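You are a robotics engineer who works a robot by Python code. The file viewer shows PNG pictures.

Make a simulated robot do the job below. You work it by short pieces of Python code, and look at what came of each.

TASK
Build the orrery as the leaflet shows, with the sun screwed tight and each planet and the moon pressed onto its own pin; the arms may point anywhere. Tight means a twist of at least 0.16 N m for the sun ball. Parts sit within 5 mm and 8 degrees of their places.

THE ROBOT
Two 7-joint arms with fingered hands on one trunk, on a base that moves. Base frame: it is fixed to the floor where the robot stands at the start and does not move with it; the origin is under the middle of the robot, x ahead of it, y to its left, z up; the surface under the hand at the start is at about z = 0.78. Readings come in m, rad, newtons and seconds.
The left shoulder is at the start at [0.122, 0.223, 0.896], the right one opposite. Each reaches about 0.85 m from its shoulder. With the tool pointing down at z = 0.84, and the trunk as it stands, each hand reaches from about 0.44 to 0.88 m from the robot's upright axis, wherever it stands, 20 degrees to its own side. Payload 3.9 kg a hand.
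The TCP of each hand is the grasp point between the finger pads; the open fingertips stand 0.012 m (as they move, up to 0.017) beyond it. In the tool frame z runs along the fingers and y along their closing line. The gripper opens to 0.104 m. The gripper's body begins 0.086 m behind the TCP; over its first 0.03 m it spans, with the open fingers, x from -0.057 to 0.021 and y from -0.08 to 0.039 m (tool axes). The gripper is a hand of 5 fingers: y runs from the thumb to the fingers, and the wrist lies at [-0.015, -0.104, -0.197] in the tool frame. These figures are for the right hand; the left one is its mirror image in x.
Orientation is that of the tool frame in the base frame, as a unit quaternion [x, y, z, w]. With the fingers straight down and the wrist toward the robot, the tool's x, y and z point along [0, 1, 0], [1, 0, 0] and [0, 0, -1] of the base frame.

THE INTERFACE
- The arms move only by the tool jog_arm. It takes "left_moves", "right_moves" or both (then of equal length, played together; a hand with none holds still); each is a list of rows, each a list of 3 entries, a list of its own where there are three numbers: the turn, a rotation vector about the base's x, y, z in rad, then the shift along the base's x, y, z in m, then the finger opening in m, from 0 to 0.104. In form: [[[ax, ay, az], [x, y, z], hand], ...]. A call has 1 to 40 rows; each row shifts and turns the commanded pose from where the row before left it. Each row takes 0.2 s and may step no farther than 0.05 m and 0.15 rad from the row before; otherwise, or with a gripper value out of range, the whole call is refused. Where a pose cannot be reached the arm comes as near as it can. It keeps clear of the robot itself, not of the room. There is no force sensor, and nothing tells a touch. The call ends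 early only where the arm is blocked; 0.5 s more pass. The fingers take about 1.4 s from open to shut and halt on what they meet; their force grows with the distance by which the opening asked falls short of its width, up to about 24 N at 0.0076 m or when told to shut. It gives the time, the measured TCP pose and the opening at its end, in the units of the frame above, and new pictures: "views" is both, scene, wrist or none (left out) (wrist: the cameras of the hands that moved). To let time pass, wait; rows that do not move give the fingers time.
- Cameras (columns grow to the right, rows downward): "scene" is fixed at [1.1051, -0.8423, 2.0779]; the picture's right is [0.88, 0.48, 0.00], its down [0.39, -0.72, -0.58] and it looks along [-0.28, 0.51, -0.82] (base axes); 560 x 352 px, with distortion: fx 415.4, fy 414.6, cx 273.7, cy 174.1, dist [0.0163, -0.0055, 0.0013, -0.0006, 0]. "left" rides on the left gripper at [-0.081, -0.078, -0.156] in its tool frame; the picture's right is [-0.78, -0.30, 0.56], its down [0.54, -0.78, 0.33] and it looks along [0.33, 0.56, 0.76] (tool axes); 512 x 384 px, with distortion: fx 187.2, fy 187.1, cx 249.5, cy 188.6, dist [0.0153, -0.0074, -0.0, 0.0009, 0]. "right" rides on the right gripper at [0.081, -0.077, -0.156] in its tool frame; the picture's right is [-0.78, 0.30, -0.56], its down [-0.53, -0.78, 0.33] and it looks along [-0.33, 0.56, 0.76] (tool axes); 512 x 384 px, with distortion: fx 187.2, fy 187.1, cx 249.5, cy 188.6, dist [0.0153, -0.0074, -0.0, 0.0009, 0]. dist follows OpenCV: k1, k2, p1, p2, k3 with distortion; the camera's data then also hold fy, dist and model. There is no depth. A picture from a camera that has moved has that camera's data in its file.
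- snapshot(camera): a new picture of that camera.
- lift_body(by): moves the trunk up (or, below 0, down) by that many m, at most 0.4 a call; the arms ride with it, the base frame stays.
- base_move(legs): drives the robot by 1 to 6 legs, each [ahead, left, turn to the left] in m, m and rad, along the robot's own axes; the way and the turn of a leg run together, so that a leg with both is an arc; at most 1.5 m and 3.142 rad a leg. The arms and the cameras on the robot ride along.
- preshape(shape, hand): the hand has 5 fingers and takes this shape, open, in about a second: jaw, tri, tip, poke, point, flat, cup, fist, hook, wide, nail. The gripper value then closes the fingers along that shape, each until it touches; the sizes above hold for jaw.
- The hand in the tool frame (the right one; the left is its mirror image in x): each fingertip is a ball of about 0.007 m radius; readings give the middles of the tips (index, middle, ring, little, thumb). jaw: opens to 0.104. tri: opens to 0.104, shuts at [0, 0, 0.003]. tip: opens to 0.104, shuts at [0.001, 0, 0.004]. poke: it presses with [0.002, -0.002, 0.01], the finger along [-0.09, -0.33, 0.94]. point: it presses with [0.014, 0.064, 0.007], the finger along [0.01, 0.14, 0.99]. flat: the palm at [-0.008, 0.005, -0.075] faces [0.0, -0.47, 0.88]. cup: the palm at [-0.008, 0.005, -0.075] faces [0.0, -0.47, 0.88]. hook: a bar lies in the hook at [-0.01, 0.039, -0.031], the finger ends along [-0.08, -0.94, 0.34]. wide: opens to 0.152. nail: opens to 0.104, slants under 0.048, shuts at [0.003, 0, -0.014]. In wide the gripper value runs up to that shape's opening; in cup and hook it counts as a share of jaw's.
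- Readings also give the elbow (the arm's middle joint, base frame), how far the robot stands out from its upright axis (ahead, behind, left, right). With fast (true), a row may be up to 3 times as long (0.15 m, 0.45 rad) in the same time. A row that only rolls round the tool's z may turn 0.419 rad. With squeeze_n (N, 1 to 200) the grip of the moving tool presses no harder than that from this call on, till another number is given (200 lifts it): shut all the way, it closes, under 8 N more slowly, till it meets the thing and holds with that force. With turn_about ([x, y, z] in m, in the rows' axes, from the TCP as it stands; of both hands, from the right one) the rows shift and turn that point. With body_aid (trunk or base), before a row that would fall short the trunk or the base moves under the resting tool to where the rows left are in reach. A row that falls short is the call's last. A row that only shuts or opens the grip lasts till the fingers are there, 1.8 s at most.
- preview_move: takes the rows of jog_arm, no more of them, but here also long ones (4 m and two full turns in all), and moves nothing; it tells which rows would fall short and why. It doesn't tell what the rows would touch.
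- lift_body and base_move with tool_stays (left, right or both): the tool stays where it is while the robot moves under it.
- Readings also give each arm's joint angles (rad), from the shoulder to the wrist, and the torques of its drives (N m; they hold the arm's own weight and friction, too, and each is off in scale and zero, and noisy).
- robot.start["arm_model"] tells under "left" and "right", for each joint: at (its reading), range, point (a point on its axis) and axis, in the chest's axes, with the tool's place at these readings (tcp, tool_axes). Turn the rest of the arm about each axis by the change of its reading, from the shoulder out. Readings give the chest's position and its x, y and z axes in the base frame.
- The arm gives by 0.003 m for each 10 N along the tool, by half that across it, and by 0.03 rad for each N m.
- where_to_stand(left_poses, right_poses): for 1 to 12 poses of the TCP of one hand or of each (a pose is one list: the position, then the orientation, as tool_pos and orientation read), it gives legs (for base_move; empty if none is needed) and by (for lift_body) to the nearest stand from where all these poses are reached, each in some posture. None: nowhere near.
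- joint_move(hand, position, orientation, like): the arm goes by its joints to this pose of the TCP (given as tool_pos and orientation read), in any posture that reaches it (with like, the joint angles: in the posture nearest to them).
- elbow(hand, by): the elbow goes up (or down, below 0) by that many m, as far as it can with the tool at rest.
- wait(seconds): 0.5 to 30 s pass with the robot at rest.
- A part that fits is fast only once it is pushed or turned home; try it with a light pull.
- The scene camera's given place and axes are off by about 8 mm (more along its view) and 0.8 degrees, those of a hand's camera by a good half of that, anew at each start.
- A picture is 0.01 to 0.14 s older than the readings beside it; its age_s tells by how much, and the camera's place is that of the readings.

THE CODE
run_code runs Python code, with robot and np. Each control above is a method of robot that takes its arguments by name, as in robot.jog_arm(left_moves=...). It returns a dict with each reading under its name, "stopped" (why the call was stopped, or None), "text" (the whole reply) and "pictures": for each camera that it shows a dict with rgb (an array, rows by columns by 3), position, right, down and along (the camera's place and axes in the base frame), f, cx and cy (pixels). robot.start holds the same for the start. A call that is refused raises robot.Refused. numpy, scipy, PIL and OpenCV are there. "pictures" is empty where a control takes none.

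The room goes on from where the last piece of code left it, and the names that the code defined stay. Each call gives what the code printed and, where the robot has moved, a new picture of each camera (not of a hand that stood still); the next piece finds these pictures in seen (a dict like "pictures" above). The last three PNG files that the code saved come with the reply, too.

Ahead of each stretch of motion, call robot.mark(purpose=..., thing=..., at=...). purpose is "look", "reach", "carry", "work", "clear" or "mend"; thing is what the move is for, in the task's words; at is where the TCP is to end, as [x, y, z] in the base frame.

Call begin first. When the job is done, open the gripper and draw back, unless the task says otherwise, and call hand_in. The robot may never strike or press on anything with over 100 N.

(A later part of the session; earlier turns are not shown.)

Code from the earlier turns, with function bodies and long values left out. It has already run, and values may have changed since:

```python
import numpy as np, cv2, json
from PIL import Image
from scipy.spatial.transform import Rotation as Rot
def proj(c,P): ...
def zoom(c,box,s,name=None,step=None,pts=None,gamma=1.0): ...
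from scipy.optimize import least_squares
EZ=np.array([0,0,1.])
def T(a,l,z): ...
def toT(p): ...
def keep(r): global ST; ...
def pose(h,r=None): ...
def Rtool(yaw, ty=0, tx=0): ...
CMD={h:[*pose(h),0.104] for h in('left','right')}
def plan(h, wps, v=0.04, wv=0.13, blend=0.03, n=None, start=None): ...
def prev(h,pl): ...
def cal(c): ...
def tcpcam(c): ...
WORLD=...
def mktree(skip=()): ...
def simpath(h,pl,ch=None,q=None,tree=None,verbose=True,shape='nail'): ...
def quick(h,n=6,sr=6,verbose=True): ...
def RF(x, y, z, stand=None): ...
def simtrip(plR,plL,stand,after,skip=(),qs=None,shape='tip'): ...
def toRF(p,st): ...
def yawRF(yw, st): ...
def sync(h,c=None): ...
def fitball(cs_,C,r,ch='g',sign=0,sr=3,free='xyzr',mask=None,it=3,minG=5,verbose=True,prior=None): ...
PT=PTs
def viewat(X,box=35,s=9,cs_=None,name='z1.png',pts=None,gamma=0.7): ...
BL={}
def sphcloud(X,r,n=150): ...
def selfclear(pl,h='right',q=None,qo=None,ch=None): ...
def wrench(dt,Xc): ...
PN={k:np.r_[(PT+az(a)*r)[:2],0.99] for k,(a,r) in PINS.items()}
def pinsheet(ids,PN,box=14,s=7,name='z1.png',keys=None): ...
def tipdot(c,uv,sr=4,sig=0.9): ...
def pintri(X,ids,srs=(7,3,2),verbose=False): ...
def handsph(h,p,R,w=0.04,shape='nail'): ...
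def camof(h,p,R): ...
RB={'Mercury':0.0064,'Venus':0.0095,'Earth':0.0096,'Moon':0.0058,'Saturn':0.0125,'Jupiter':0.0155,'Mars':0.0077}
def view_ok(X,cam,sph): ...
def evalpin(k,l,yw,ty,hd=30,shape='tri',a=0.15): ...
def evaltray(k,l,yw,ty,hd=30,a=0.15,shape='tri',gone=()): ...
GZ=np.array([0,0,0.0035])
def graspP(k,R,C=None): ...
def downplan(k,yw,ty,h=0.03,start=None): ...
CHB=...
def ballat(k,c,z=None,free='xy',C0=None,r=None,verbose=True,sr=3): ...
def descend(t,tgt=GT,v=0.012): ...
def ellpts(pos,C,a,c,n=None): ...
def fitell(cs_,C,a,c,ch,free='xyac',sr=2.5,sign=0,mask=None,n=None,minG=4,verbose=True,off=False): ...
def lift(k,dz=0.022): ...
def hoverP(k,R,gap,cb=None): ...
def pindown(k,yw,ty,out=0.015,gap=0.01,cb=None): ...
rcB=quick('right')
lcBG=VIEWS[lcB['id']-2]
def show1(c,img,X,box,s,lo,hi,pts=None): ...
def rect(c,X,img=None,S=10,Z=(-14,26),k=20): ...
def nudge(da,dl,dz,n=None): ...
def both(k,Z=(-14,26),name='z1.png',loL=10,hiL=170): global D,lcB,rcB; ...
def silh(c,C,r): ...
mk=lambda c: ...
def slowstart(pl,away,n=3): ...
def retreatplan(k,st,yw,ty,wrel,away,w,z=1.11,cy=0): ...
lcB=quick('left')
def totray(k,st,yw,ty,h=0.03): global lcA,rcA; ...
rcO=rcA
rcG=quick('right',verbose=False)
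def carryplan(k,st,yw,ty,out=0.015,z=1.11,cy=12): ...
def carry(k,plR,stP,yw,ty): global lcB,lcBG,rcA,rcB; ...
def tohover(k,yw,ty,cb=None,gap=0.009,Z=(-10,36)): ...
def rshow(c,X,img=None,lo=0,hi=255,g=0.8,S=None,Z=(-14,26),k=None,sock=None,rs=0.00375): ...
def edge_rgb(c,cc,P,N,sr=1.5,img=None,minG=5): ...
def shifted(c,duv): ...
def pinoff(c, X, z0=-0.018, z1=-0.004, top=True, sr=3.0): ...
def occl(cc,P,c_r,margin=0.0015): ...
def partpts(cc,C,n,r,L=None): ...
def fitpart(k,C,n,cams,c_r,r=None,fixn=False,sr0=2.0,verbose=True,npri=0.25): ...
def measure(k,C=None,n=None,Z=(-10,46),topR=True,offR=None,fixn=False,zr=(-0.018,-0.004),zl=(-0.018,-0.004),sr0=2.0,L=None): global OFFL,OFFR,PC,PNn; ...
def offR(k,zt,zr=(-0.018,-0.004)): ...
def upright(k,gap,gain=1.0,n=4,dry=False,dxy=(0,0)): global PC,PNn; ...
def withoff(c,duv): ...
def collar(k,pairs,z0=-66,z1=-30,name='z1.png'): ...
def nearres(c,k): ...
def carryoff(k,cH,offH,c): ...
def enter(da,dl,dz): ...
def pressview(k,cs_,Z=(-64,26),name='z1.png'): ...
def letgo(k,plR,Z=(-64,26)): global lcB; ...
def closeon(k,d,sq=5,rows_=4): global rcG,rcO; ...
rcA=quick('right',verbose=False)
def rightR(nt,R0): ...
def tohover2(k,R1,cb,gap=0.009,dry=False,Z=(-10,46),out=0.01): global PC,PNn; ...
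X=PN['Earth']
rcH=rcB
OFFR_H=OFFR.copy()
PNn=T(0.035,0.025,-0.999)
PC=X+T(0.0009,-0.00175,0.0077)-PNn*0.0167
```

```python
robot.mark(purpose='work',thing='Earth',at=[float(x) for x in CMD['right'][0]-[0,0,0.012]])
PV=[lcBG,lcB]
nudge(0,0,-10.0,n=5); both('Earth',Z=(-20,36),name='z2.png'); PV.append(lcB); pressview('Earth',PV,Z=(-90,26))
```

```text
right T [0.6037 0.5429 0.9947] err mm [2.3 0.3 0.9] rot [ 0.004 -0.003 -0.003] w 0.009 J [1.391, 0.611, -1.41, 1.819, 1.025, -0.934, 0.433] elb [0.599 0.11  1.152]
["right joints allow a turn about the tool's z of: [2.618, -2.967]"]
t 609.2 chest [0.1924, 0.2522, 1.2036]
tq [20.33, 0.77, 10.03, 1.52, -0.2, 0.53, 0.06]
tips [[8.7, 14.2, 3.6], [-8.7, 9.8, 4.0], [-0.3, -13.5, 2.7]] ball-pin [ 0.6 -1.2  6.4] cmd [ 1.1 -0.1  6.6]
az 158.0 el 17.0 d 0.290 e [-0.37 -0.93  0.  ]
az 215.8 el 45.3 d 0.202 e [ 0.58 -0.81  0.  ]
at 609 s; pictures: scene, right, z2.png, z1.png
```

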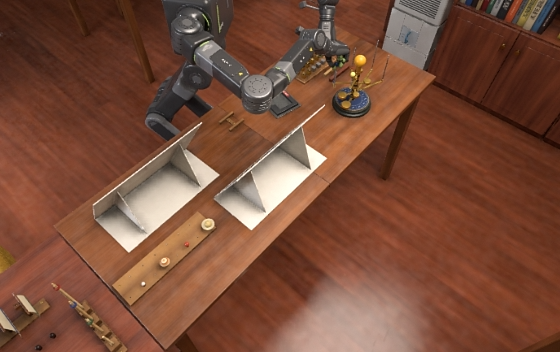

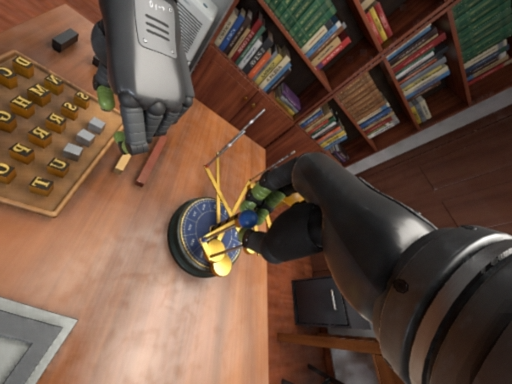

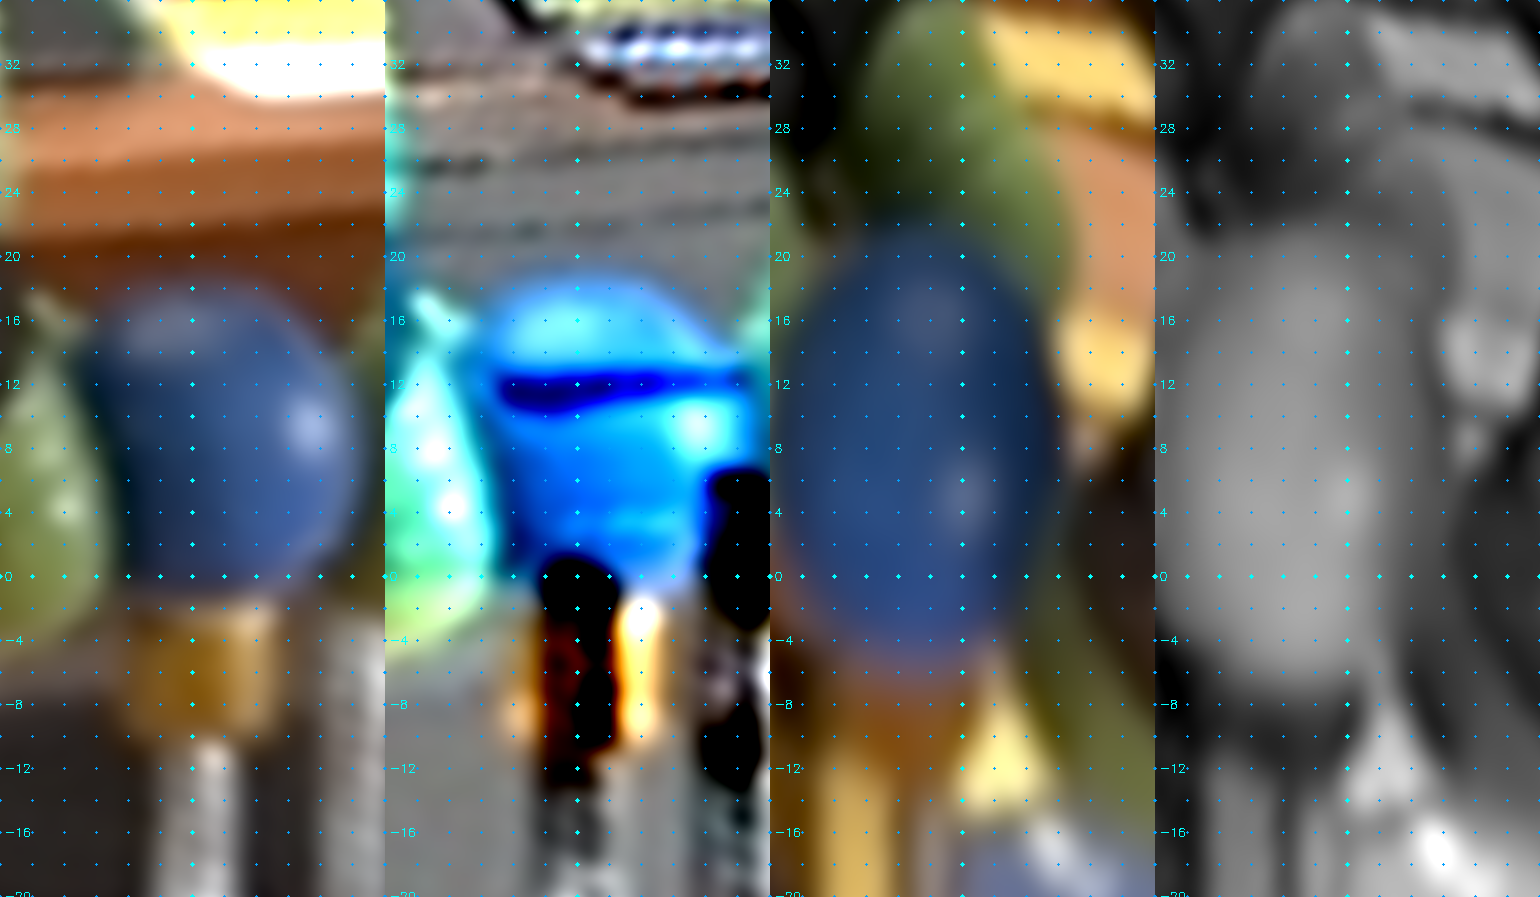

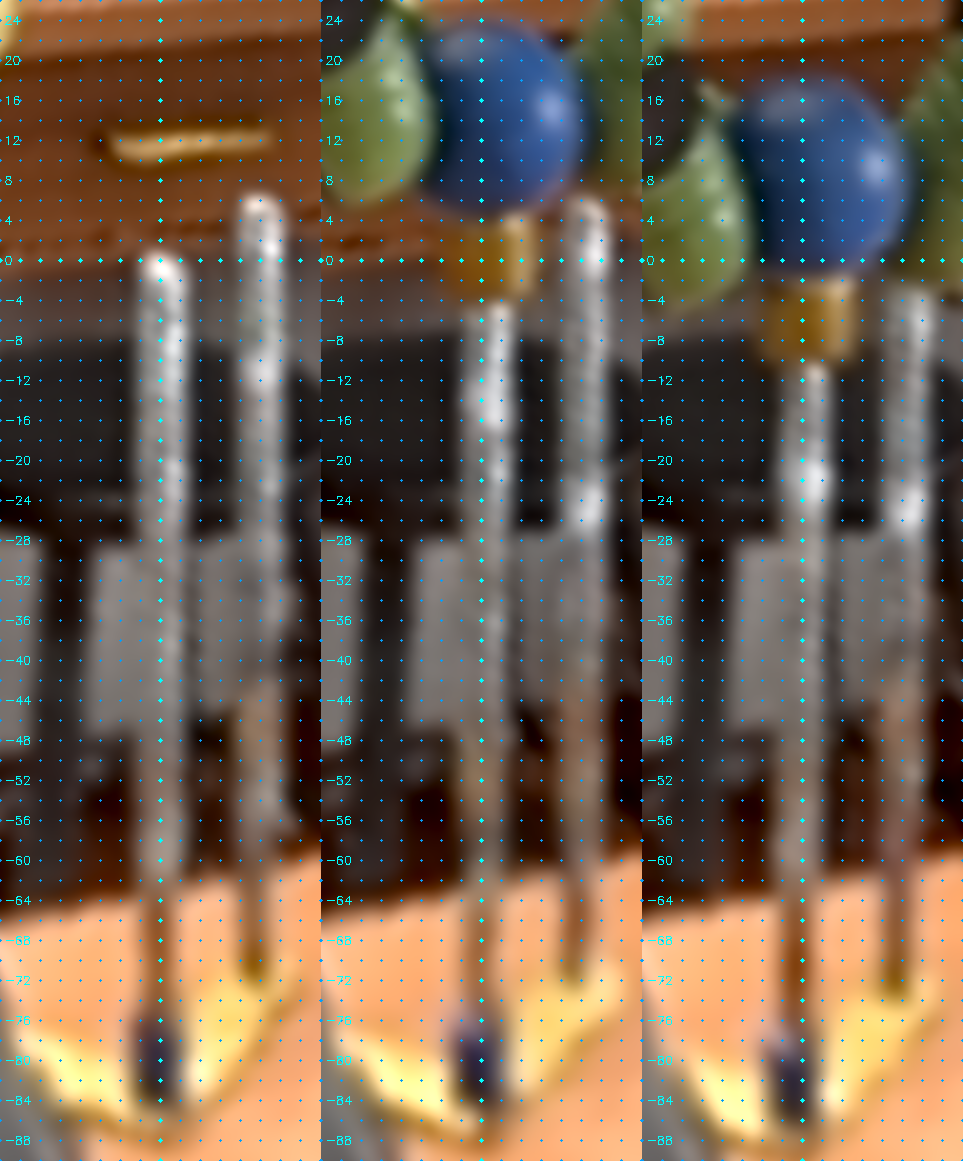

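```python
nudge(0,0,6.0,n=3); both('Earth',Z=(-20,36),name='z2.png'); PV.append(lcB); pressview('Earth',PV,Z=(-90,26))
```

```text
right T [0.6047 0.5434 0.9976] err mm [ 3.3  0.7 -2.2] rot [ 0.006  0.001 -0.004] w 0.0102 J [1.398, 0.614, -1.403, 1.819, 1.037, -0.937, 0.429] elb [0.598 0.109 1.155]
["right joints allow a turn about the tool's z of: [2.618, -2.967]"]
t 610.2 chest [0.192, 0.2522, 1.2047]
tq [21.34, 0.63, 11.84, 2.22, 0.12, 0.91, 0.08]
tips [[8.4, 14.3, 3.4], [-8.7, 11.5, 4.2], [-0.3, -13.5, 2.7]] ball-pin [ 1.5 -1.5 10.1] cmd [ 1.1 -0.1 12.6]
az 157.9 el 17.0 d 0.290 e [-0.38 -0.93  0.  ]
az 216.1 el 46.2 d 0.205 e [ 0.59 -0.81  0.  ]
at 610 s; pictures: scene, right, z2.png, z1.png
```

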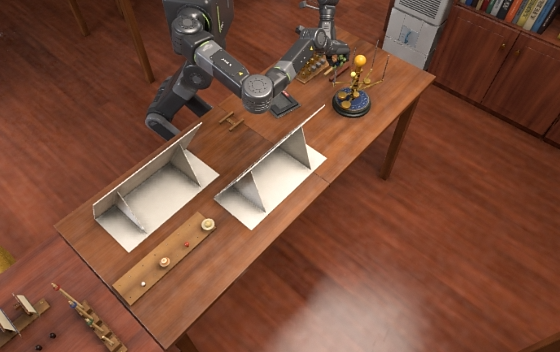

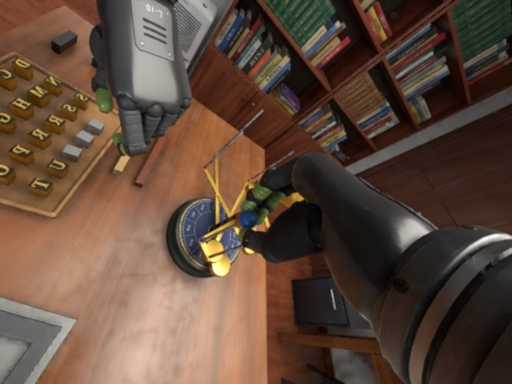

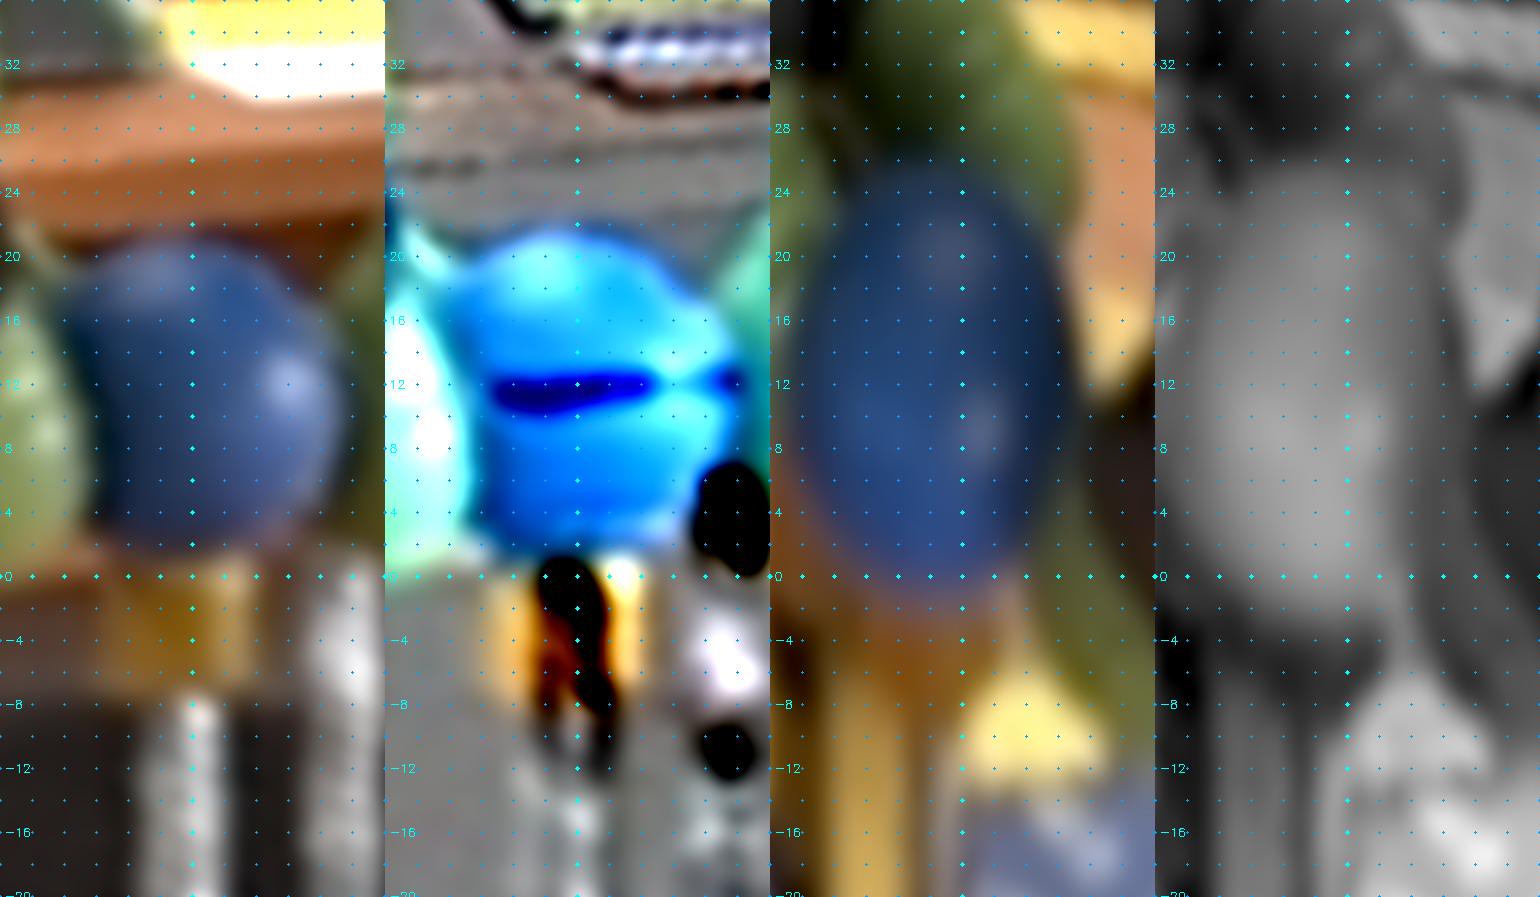

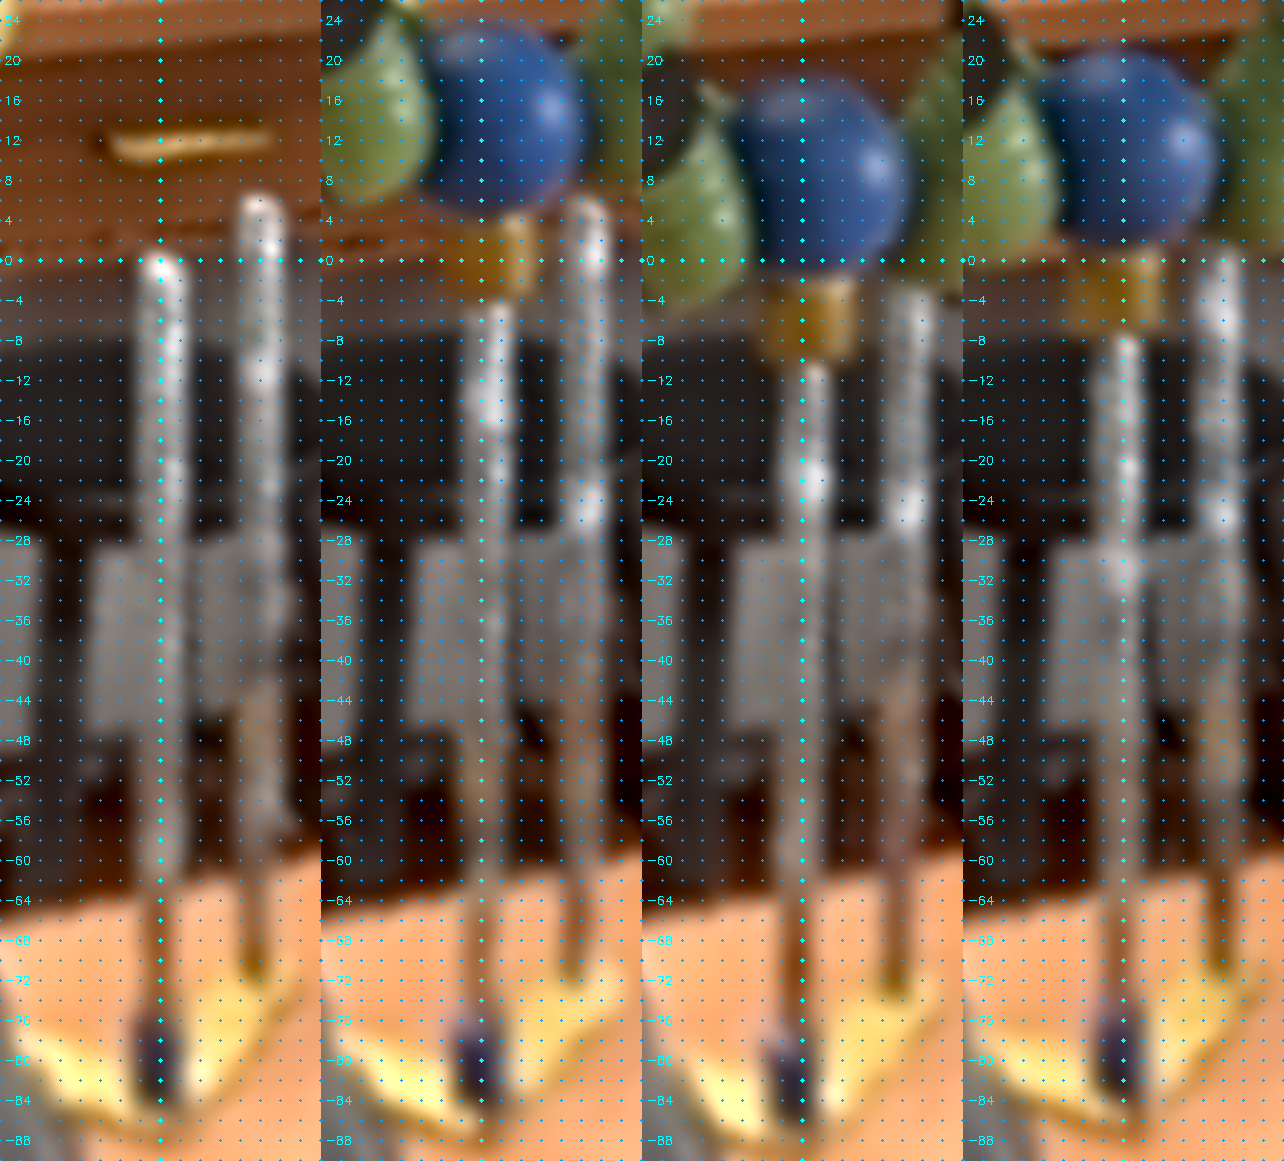

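```python
def zshift(ca,cb,X,S,Z,ds=0):
    e=rect(ca,X,S=1,Z=(0,1))[3]; Xs=X+e*ds*0.001
    A=rect(ca,Xs,S=S,Z=Z,k=5)[0]; B=rect(cb,Xs,S=S+4,Z=(Z[0]-5,Z[1]+5),k=5)[0]
    r=cv2.matchTemplate(B.astype(np.float32),A.astype(np.float32),cv2.TM_CCOEFF_NORMED); r=cv2.resize(r,None,fx=4,fy=4,interpolation=cv2.INTER_CUBIC); j=np.unravel_index(r.argmax(),r.shape)
    return round(((j[1]+0.5)/4-0.5)/5-4,2),round(5-((j[0]+0.5)/4-0.5)/5,2),round(float(r.max()),2)
X=PN['Earth']
for c in PV[1:]: print('collar',zshift(PV[0],c,X,6,(-90,-74)),'moon foot',zshift(PV[0],c,X,5,(-77,-67),10),'bg',zshift(PV[0],c,X,8,(-50,-24),-14),'socket vs pressed',zshift(PV[2],c,X,5,(-13,1)))
```

```text
collar (np.float64(0.28), np.float64(-0.42), 0.97) moon foot (np.float64(-0.23), np.float64(-0.78), 0.82) bg (np.float64(0.28), np.float64(0.28), 0.98) socket vs pressed (np.float64(0.42), np.float64(5.08), 0.82)
collar (np.float64(-0.52), np.float64(-2.12), 0.98) moon foot (np.float64(-0.08), np.float64(-1.88), 0.96) bg (np.float64(0.12), np.float64(0.28), 0.98) socket vs pressed (np.float64(-0.02), np.float64(-0.03), 1.0)
collar (np.float64(-0.08), np.float64(0.62), 0.98) moon foot (np.float64(0.33), np.float64(0.67), 0.98) bg (np.float64(-0.12), np.float64(0.08), 0.98) socket vs pressed (np.float64(-0.98), np.float64(2.72), 0.95)
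at 610 s; pictures: none, as the robot has not moved
```

```python
PLACED=['Mercury','Venus','Earth']; WORLD['bEarth']=sphcloud(PN['Earth']+[0,0,0.0098],0.0095,300); OT=mktree()
for yw,ty in((-15,0),(0,0),(15,0),(0,-6)): evaltray('Moon',-0.222,yw,ty)
for l in(0.21,0.24):
    for yw in(20,28,35): evalpin('Moon',l,yw,0)
stO=(0.15,-0.222,30); sync('right',rcB); p,R,w=CMD['right']
plR=retreatplan('Moon',stO,0,0,0.028,EZ*0.048,0.022,cy=15); prev('right',plR); selfclear(plR)
simpath('right',plR[:5],tree=mktree(('bEarth','pinEarth')),shape='tri')
ch,q,out=simtrip(plR,None,stO,{'right':downplan('Moon',0,0)+[(graspP('Moon',Rtool(0,0)),None,None)]},skip=('moon',),shape='tri')
```

```text
Moon l -0.222 yaw -15 ty 0 ik 0.0000 lim 0.39 j4 {'fore': 29, 'wrist': 27, 'tips': 34, 'curl': 55} Lclear 110 [ 1.13  1.59 -1.89  2.13  0.32 -1.02  1.94]
Moon l -0.222 yaw 0 ty 0 ik 0.0000 lim 0.41 j4 {'fore': 44, 'wrist': 37, 'tips': 31, 'curl': 55} Lclear 110 [ 1.26  1.66 -2.03  2.1   0.26 -0.79  1.72]
Moon l -0.222 yaw 15 ty 0 ik 0.0000 lim 0.40 j3 {'wrist': 57, 'tips': 30, 'curl': 55} Lclear 110 [ 1.42  1.72 -2.17  2.05  0.32 -0.55  1.39]
Moon l -0.222 yaw 0 ty -6 ik 0.0000 lim 0.39 j4 {'fore': 32, 'wrist': 28, 'tips': 32, 'curl': 57} Lclear 110 [ 1.19  1.6  -1.95  2.12  0.28 -0.93  1.67]
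Moon l 0.21 yaw 20 ty 0 ik 0.0000 lim 0.44 {'tips': 6, 'curl': 44} self 48 | L az 173 el 17 d 0.28 uv [123. 176.] stereo 42 vis L 2.6 R 2.0 Lclear 71
Moon l 0.21 yaw 28 ty 0 ik 0.0000 lim 0.53 {'tips': 9, 'curl': 40} self 52 | L az 173 el 17 d 0.28 uv [123. 176.] stereo 40 vis L 3.9 R 2.0 Lclear 71
Moon l 0.21 yaw 35 ty 0 ik 0.0000 lim 0.58 {'tips': 7, 'curl': 38} self 58 | L az 173 el 17 d 0.28 uv [123. 176.] stereo 40 vis L 5.0 R 2.0 Lclear 71
Moon l 0.24 yaw 20 ty 0 ik 0.0000 lim 0.41 {'tips': 6, 'curl': 44} self 65 | L az 167 el 17 d 0.29 uv [132. 155.] stereo 41 vis L 3.7 R 2.0 Lclear 80
Moon l 0.24 yaw 28 ty 0 ik 0.0000 lim 0.50 {'tips': 9, 'curl': 40} self 72 | L az 167 el 17 d 0.29 uv [132. 155.] stereo 40 vis L 4.2 R 2.0 Lclear 80
Moon l 0.24 yaw 35 ty 0 ik 0.0000 lim 0.58 {'tips': 7, 'curl': 38} self 80 | L az 167 el 17 d 0.29 uv [132. 155.] stereo 40 vis L 4.2 R 2.0 Lclear 80
every row is in reach
self (0.108, 'tips', 'body', array([0.6 , 0.54, 1.  ]))
sim right 5 err 0.0000 lim 0.68(j4) tips:12 curl:39 thenar:72 body:66 [ 1.49  0.62 -1.36  1.83  1.14 -1.01  0.4 ] [0.6   0.108 1.179]
sim right 19 err 0.0000 lim 0.26(j4) tips:3 curl:32 thenar:59 body:62 [ 1.58  1.86 -1.2   2.13  1.44 -1.32  0.55] [ 0.369 -0.196  1.213]
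drive right tips:75 curl:97 tcp [ 0.674 -0.482  1.11 ]
drive left curl:77 body:77 tcp [0.459 0.114 0.913]
sim right 10 err 0.0000 lim 0.28(j4) fore:41 wrist:31 tips:26 curl:55 thenar:66 roll:59 cam:72 [ 1.27  1.66 -2.04  2.1   0.26 -0.79  1.71] [ 0.427 -0.696  1.2  ]
at 610 s; pictures: scene
```

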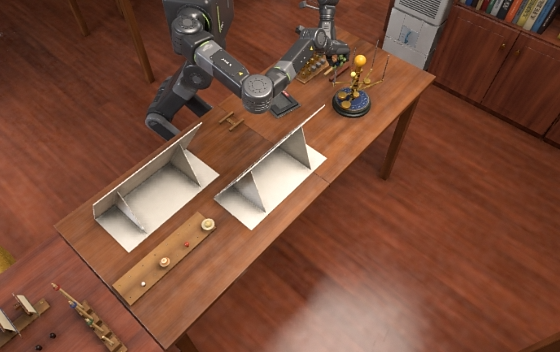

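```python
letgo('Earth',plR,Z=(-90,26))
C,rr=fitball([lcB],PN['Earth']+[0,0,0.0098],0.0095,ch=CHB['Earth'],free='z'); print(np.round(1000*toT(C-PN['Earth']),1)); lcE=lcB
```

```text
right T [0.6757 0.0474 1.1119] err mm [2.3 1.5 1.9] rot [0.003 0.003 0.001] w 0.0202 J [1.564, 1.857, -1.175, 2.129, 1.445, -1.325, 0.557] elb [ 0.373 -0.199  1.216]
["right joints allow a turn about the tool's z of: [0.873, -2.094]"]
t 616.0 chest [0.1909, 0.2503, 1.2044]
ball [0.6007 0.5433 0.9934] r 0.0095 n [72] med 0.36
[0.  0.  9.6]
at 616 s; pictures: scene, right, z3.png
```

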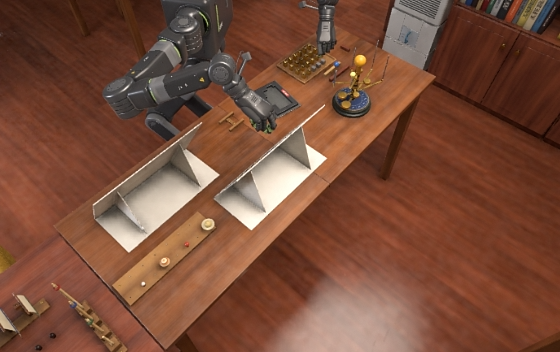

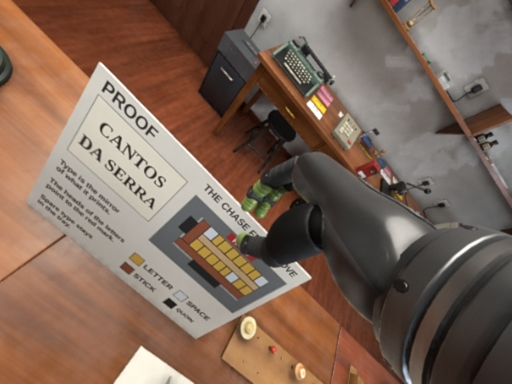

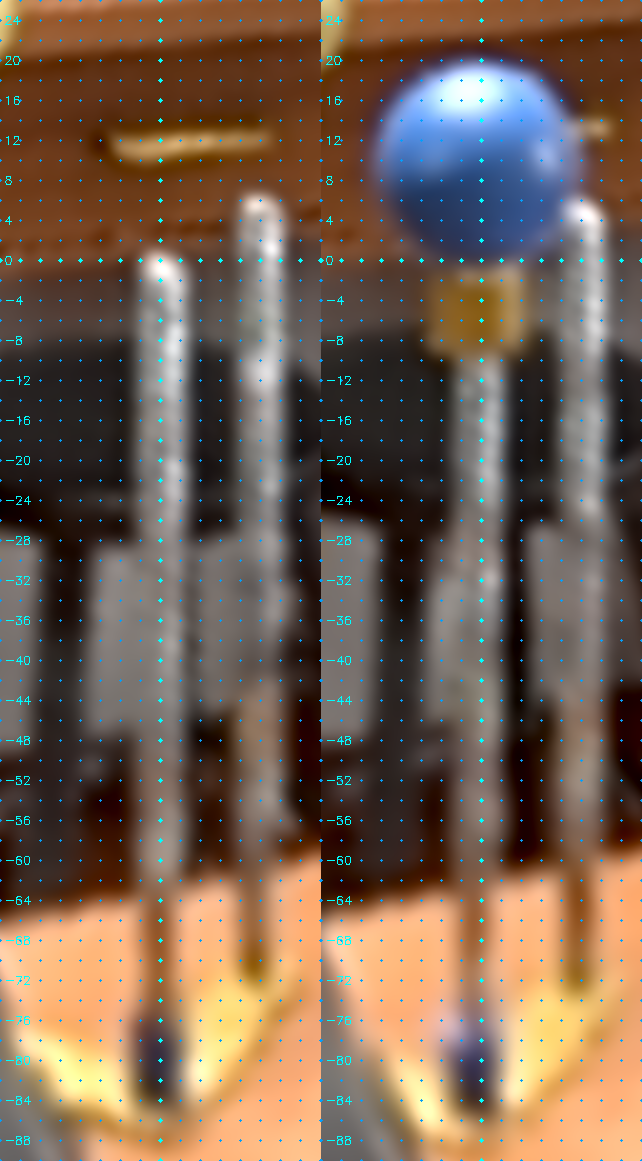

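```python
totray('Moon',stO,0,0)
X,t=ballat('Moon',rcA); viewat(X,30,11,cs_=[rcA],pts=silh(rcA,X,RB['Moon']))
```

```text
leg [-0.26  -0.453 -0.012] now [ 0.1442 -0.2253  0.    ] hd 29.0 None
left [0.4586 0.1102 0.9114] err [0.9 2.6 1.4] [-0.006  0.001  0.005] 0.03
right [ 0.6659 -0.488   1.1123] err [2.  7.1 2.3] [0.004 0.001 0.006] 0.0202
t 619.2 chest [0.0663, -0.2579, 1.2052]
few 0
sim right 9 err 0.0000 lim 0.30(j4) fore:38 wrist:28 tips:46 roll:59 cam:72 [ 1.24  1.68 -1.89  2.14  0.4  -0.82  1.58] [ 0.408 -0.707  1.205]
right T [ 0.6513 -0.4851  0.8338] err mm [ 1.9 -2.6 -2.7] rot [0.002 0.004 0.005] w 0.0201 J [1.14, 1.695, -1.789, 2.15, 0.414, -0.82, 1.573] elb [ 0.41  -0.709  1.203]
["right joints allow a turn about the tool's z of: [1.92, -0.524]"]
t 621.3 chest [0.0665, -0.2591, 1.1994]
few 0
ball [ 0.6502 -0.4844  0.803 ] r 0.0058 n [72] med 0.10
in tool [ 0.1  1.1 31.5] world-tcp [  1.    0.1 -31.5]
at 621 s; pictures: scene, right, left, z1.png
```

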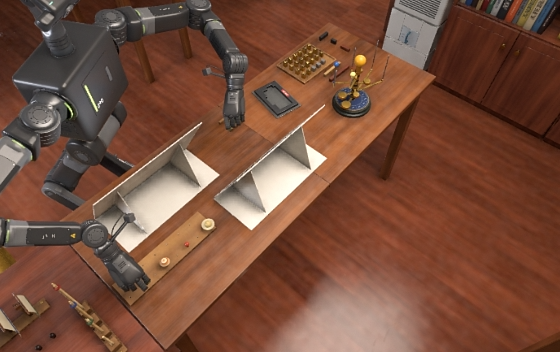

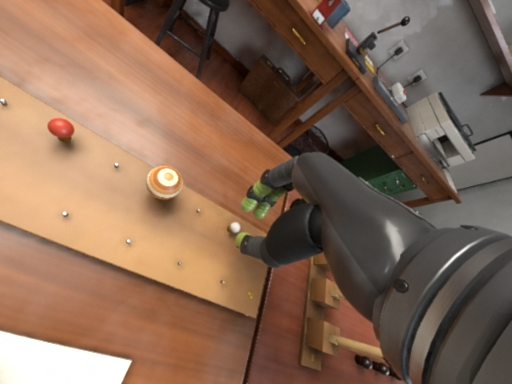

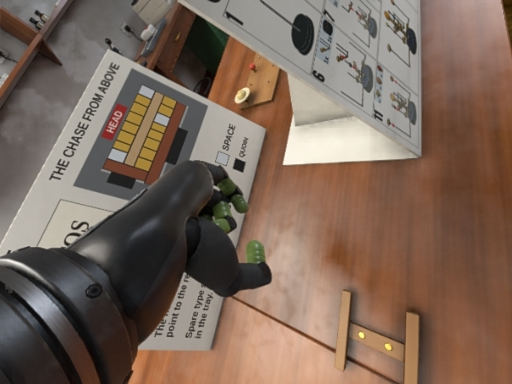

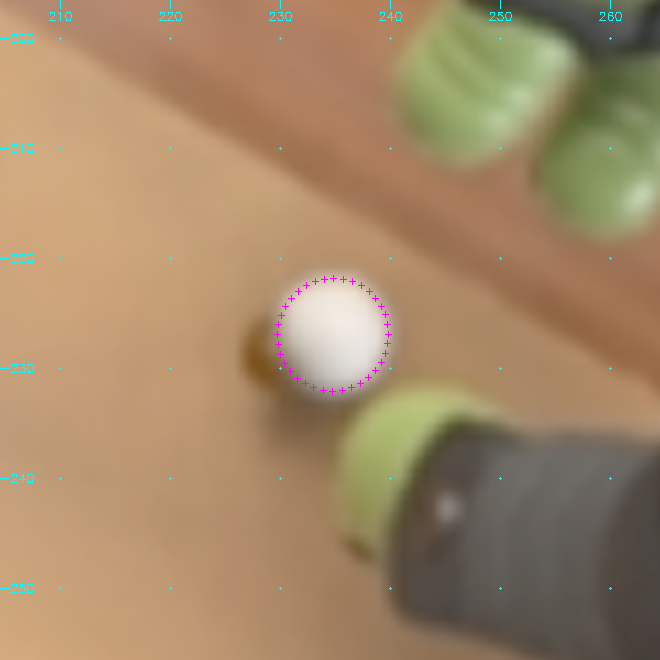

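```python
GT=np.array([0.0001,0.0018,0.004])
def traycam(c,ks):
    # camera shift that puts the known balls where they are seen
    cc=cal(c); U=[];Xs=[]
    for k in ks:
        C,r=BL[k.lower()]; X,_=fitball([c],C,RB[k],ch=CHB[k],free='xy',verbose=False,sr=4); U.append(proj(cc,X)); Xs.append(C)
    U=np.array(U);Xs=np.array(Xs); o=least_squares(lambda d:(proj(cc,Xs-d)-U).ravel(),np.zeros(3),x_scale=0.001); print('tcp by balls: shift',np.round(1000*toT(o.x),1),'res',np.round(o.fun,2)); return o.x
traycam(rcA,['Mars','Moon'])
r=descend(t,GT); rcA=quick('right',verbose=False); X,t=ballat('Moon',rcA); print(ST['right_joint torques'],np.round(1000*rcA['tips'][[0,1,4]],1))
d=traycam(rcA,['Mars','Moon']); p,R=tcpcam(rcA); print('in tool by balls',np.round(1000*(BL['moon'][0]-p-d)@R,1),'z: cam %.4f read %.4f cmd %.4f'%(p[2],pose('right')[0][2],CMD['right'][0][2]))
viewat(X,24,14,cs_=[rcA],pts=silh(rcA,X,RB['Moon']))
```

```text
tcp by balls: shift [-0.8  2.1  0.3] res [ 0.02 -0.03 -0.02  0.04]
right T [ 0.6504 -0.4834  0.8093] err mm [ 1.7 -1.   0.3] rot [0.001 0.006 0.005] w 0.0201 J [1.105, 1.642, -1.833, 2.101, 0.318, -0.796, 1.67] elb [ 0.423 -0.7    1.197]
["right joints allow a turn about the tool's z of: [1.92, -0.524]"]
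t 622.6 chest [0.0665, -0.2591, 1.1994]
few 0
ball [ 0.6493 -0.4826  0.803 ] r 0.0059 n [72] med 0.10
in tool [0.2 1.1 4.1] world-tcp [ 1.   0.2 -4.1]
[5.18, 8.16, 7.04, 1.76, -0.26, -0.04, -0.02] [[  8.4  18.    4.7]
 [ -8.5  18.7   4.4]
 [ -0.4 -19.1   4.4]]
tcp by balls: shift [-0.4  0.9  1.5] res [ 0.1  -0.17 -0.15  0.24]
in tool by balls [-0.6  1.5  5.6] z: cam 0.8071 read 0.8093 cmd 0.8090
at 623 s; pictures: scene, right, z1.png
```

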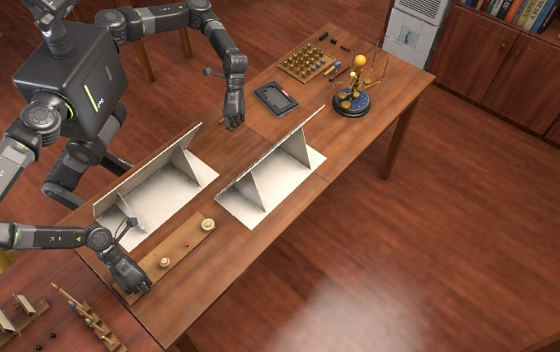

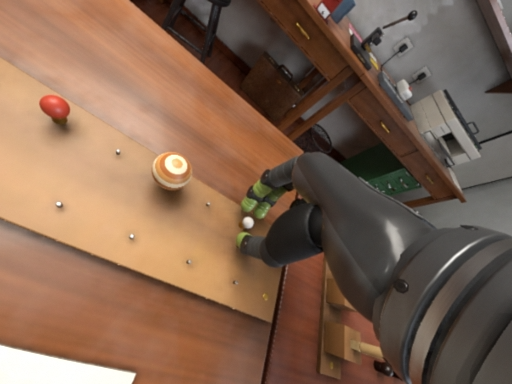

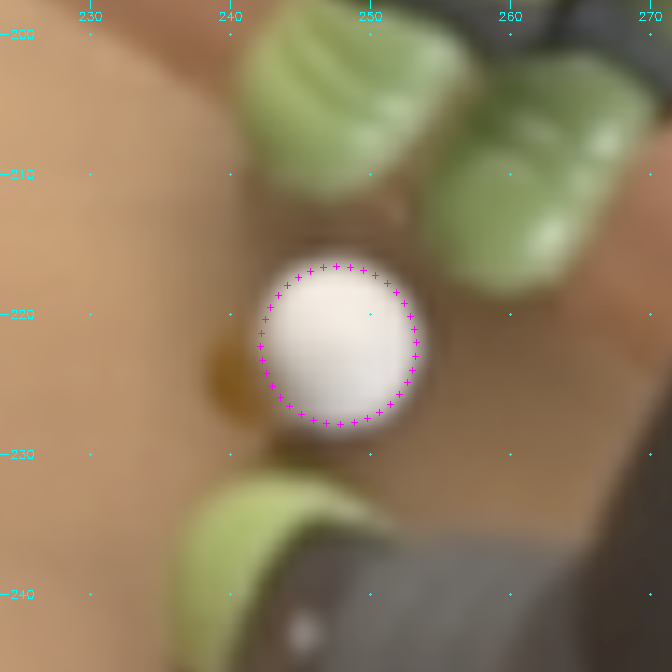

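```python
closeon('Moon',np.array([-0.0005,-0.0001,0.001]),sq=4.5,rows_=4)
```

```text
right T [ 0.6487 -0.4845  0.8093] err mm [ 0.1 -1.6  1.3] rot [0.002 0.004 0.005] w 0.0012 J [1.103, 1.642, -1.834, 2.098, 0.314, -0.789, 1.672] elb [ 0.422 -0.702  1.196]
["right joints allow a turn about the tool's z of: [1.92, -0.524]"]
t 625.2 chest [0.0664, -0.2589, 1.1994]
few 0
ball [ 0.6504 -0.4829  0.803 ] r 0.0040 n [56] med 0.21
in tool [1.5 1.4 4.9] world-tcp [ 1.4  1.5 -4.9]
[[8.8, 8.9, 5.4], [-9.0, 7.6, 3.5], [-0.6, -8.8, 3.2]]
at 625 s; pictures: scene, right, z1.png
```

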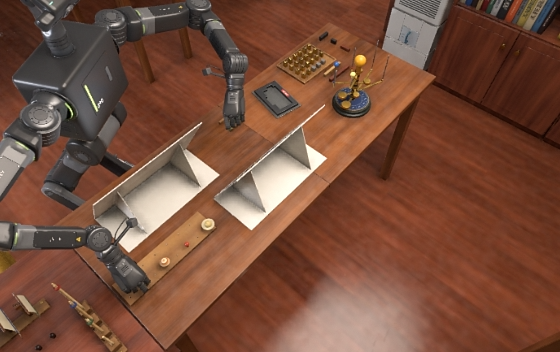

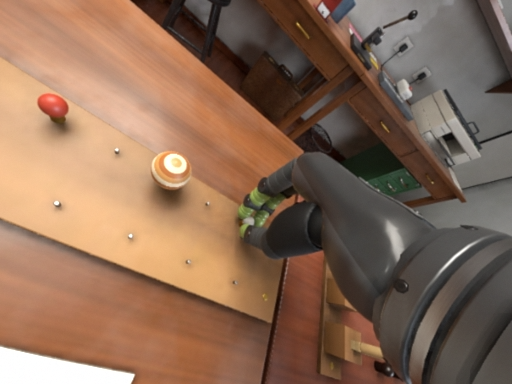

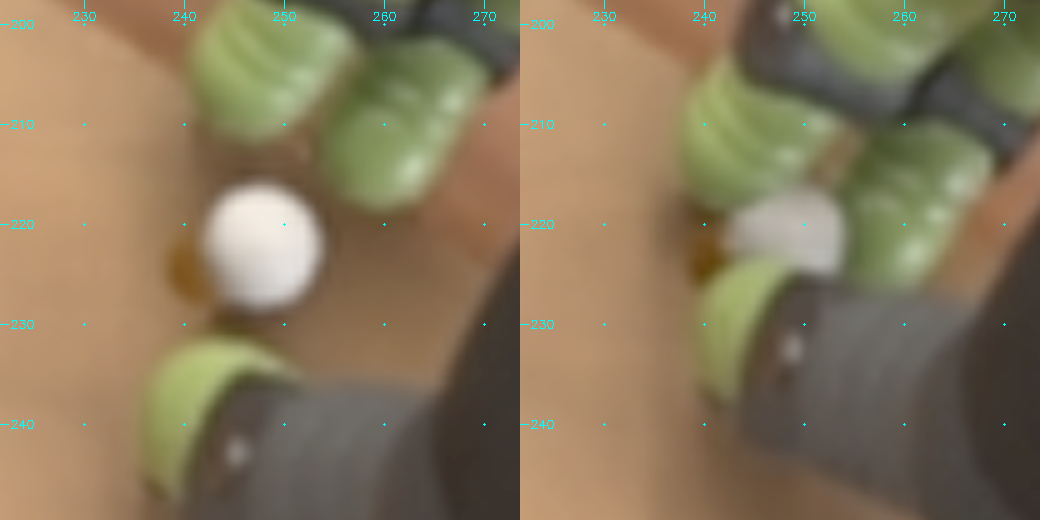

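```python
YW=28; robot.mark(purpose='carry',thing='Moon',at=[float(x) for x in PN['Moon']+[0,0,0.006]-Rtool(YW)@GZ])
r=lift('Moon',0.02); rcA=quick('right',verbose=False); print(np.round(1000*rcA['tips'][[0,1,4]],1).tolist())
Image.fromarray(np.hstack([zoom(c,(228,204,268,244),12,None,10,gamma=0.7) for c in (rcO,rcG,rcA)])).save('z1.png')
WORLD.pop('moon',None); OT=mktree(); stP=(0.15,0.235,30)
def carryplan(k,st,yw,ty,out=0.015,z=1.11,cy=12,lifted=False):
    p,R,w=CMD['right']; R1=Rtool(yw,ty); d=PN[k]-PT; d[2]=0; d/=np.linalg.norm(d); h=hoverP(k,R1,0.01)+d*out
    tg=RF(*toRF(np.r_[h[:2],z],st)); pre=[] if lifted else [(p+[0,0,zz],R,w) for zz in(0.003,0.009,0.020)]
    if lifted: p=p-[0,0,0.02]
    wps=[(p+T(0.003,0,0.05),None,None),(p+T(0.025,0,0.14),None,None),(np.r_[(p+T(0.025,0,0))[:2],z-0.02],Rot.from_rotvec([0,0,np.radians(cy)]).as_matrix()@R,None),(tg,Rtool(yawRF(yw,st),ty),None)]
    return pre+plan('right',wps,start=pre[-1] if pre else None)
plR=carryplan('Moon',stP,YW,0,cy=15,lifted=True); prev('right',plR); selfclear(plR)
ch,q,out=simtrip(plR,None,stP,{'right':pindown('Moon',YW,0)},shape='tri')
```

```text
right T [ 0.6499 -0.4852  0.8274] err mm [ 1.3 -2.2 -0.6] rot [0.001 0.006 0.005] w 0.0017 J [1.117, 1.684, -1.791, 2.136, 0.386, -0.808, 1.6] elb [ 0.414 -0.706  1.204]
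["right joints allow a turn about the tool's z of: [1.92, -0.524]"]
t 626.6 chest [0.0664, -0.2591, 1.1994]
few 0
[[8.8, 8.9, 5.4], [-7.9, 8.0, 2.7], [-1.0, -8.7, 3.4]]
every row is in reach
self (0.137, 'tips', 'body', array([0.61, 0.04, 1.11]))
sim right 22 err 0.0000 lim 0.23(j6) fore:39 wrist:29 tips:60 roll:58 cam:71 [ 1.61  0.21 -1.25  1.52  0.94 -1.7   1.2 ] [ 0.574 -0.299  1.211]
drive right  tcp [0.609 0.513 1.11 ]
drive left tips:98 curl:73 body:73 tcp [0.457 0.573 0.912]
sim right 5 err 0.0000 lim 0.32(j6) tips:16 curl:54 thenar:70 body:74 [ 1.45  0.21 -1.36  1.51  0.8  -1.55  1.26] [0.579 0.168 1.158]
at 627 s; pictures: scene, right, z1.png
```

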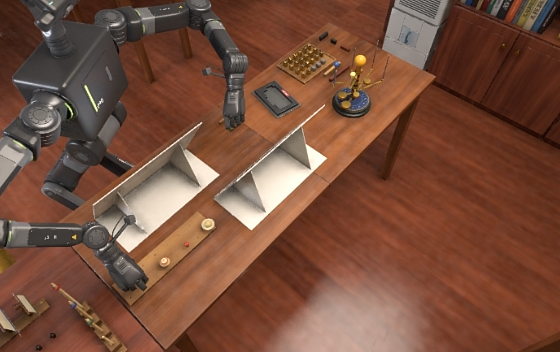

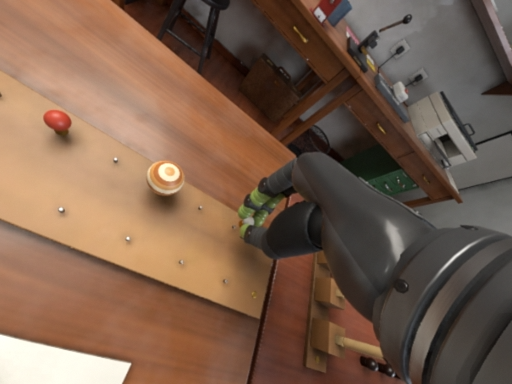

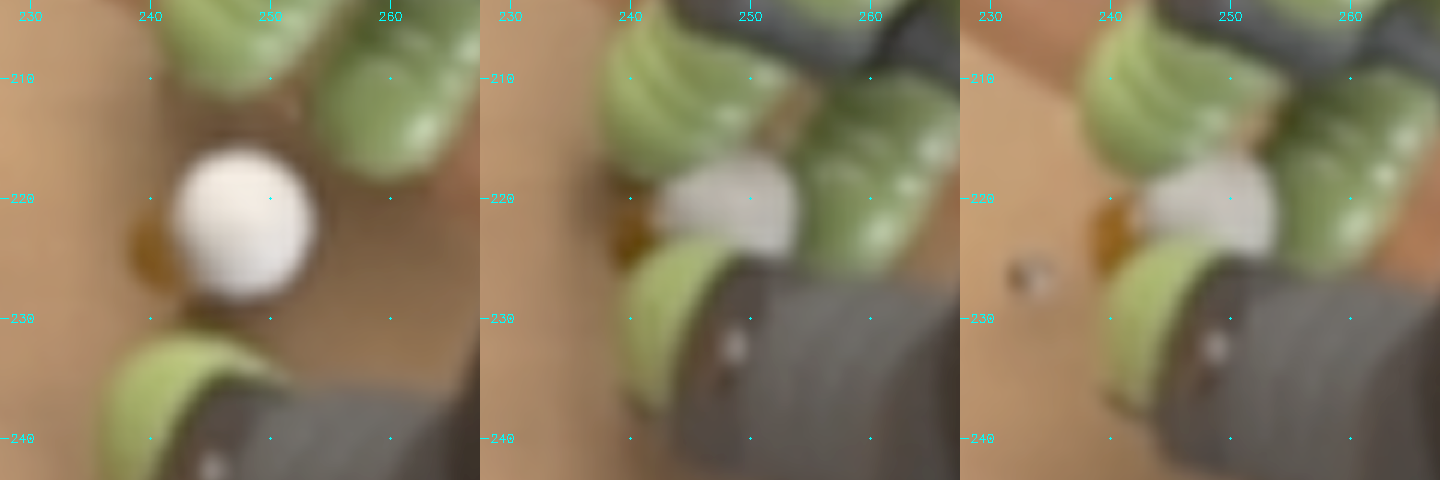

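```python
carry('Moon',plR,stP,YW,0)
p,R=tcpcam(rcB); C0=p+R@np.array([0.0,0.0022,0.004])
viewat(C0,26,14,cs_=[lcB,rcB],pts=np.vstack([C0,C0-[0,0,0.013]]),gamma=0.6,name='z3.png')
```

```text
right T [0.6098 0.0424 1.1096] err mm [ 1.9 -1.8 -0.4] rot [-0.005  0.004 -0.004] w 0.0002 J [1.62, 0.229, -1.257, 1.546, 0.953, -1.707, 1.215] elb [ 0.58  -0.3    1.215]
["right joints allow a turn about the tool's z of: [1.571, -2.269]"]
t 632.1 chest [0.0677, -0.2557, 1.2012]
tips [[9.0, 8.3, 5.4], [-8.2, 9.1, 4.0], [-1.4, -9.6, 4.5]]
leg [0.232 0.398 0.018] now [0.1511 0.234  0.    ] hd 30.2 None
left [0.4597 0.573  0.9114] err [ 2.5 -0.9  1.4] [-0.006  0.001  0.004] 0.03
right [0.611  0.5092 1.1099] err [ 2.1 -4.6 -0.1] [-0.005  0.004 -0.002] 0.0002
t 635.3 chest [0.1816, 0.184, 1.1988]
loc 83 med 0.07 [-0.2 -0.6  1.6 -3.8  1.4 -0.4]
loc 103 med 0.07 [ 0.5 -0.3  0.3  1.2  0.1  0.3]
tips [[9.0, 8.3, 5.4], [-8.2, 9.1, 4.0], [-1.4, -9.6, 4.5]]
at 635 s; pictures: scene, right, left, z1.png, z2.png, z3.png
```

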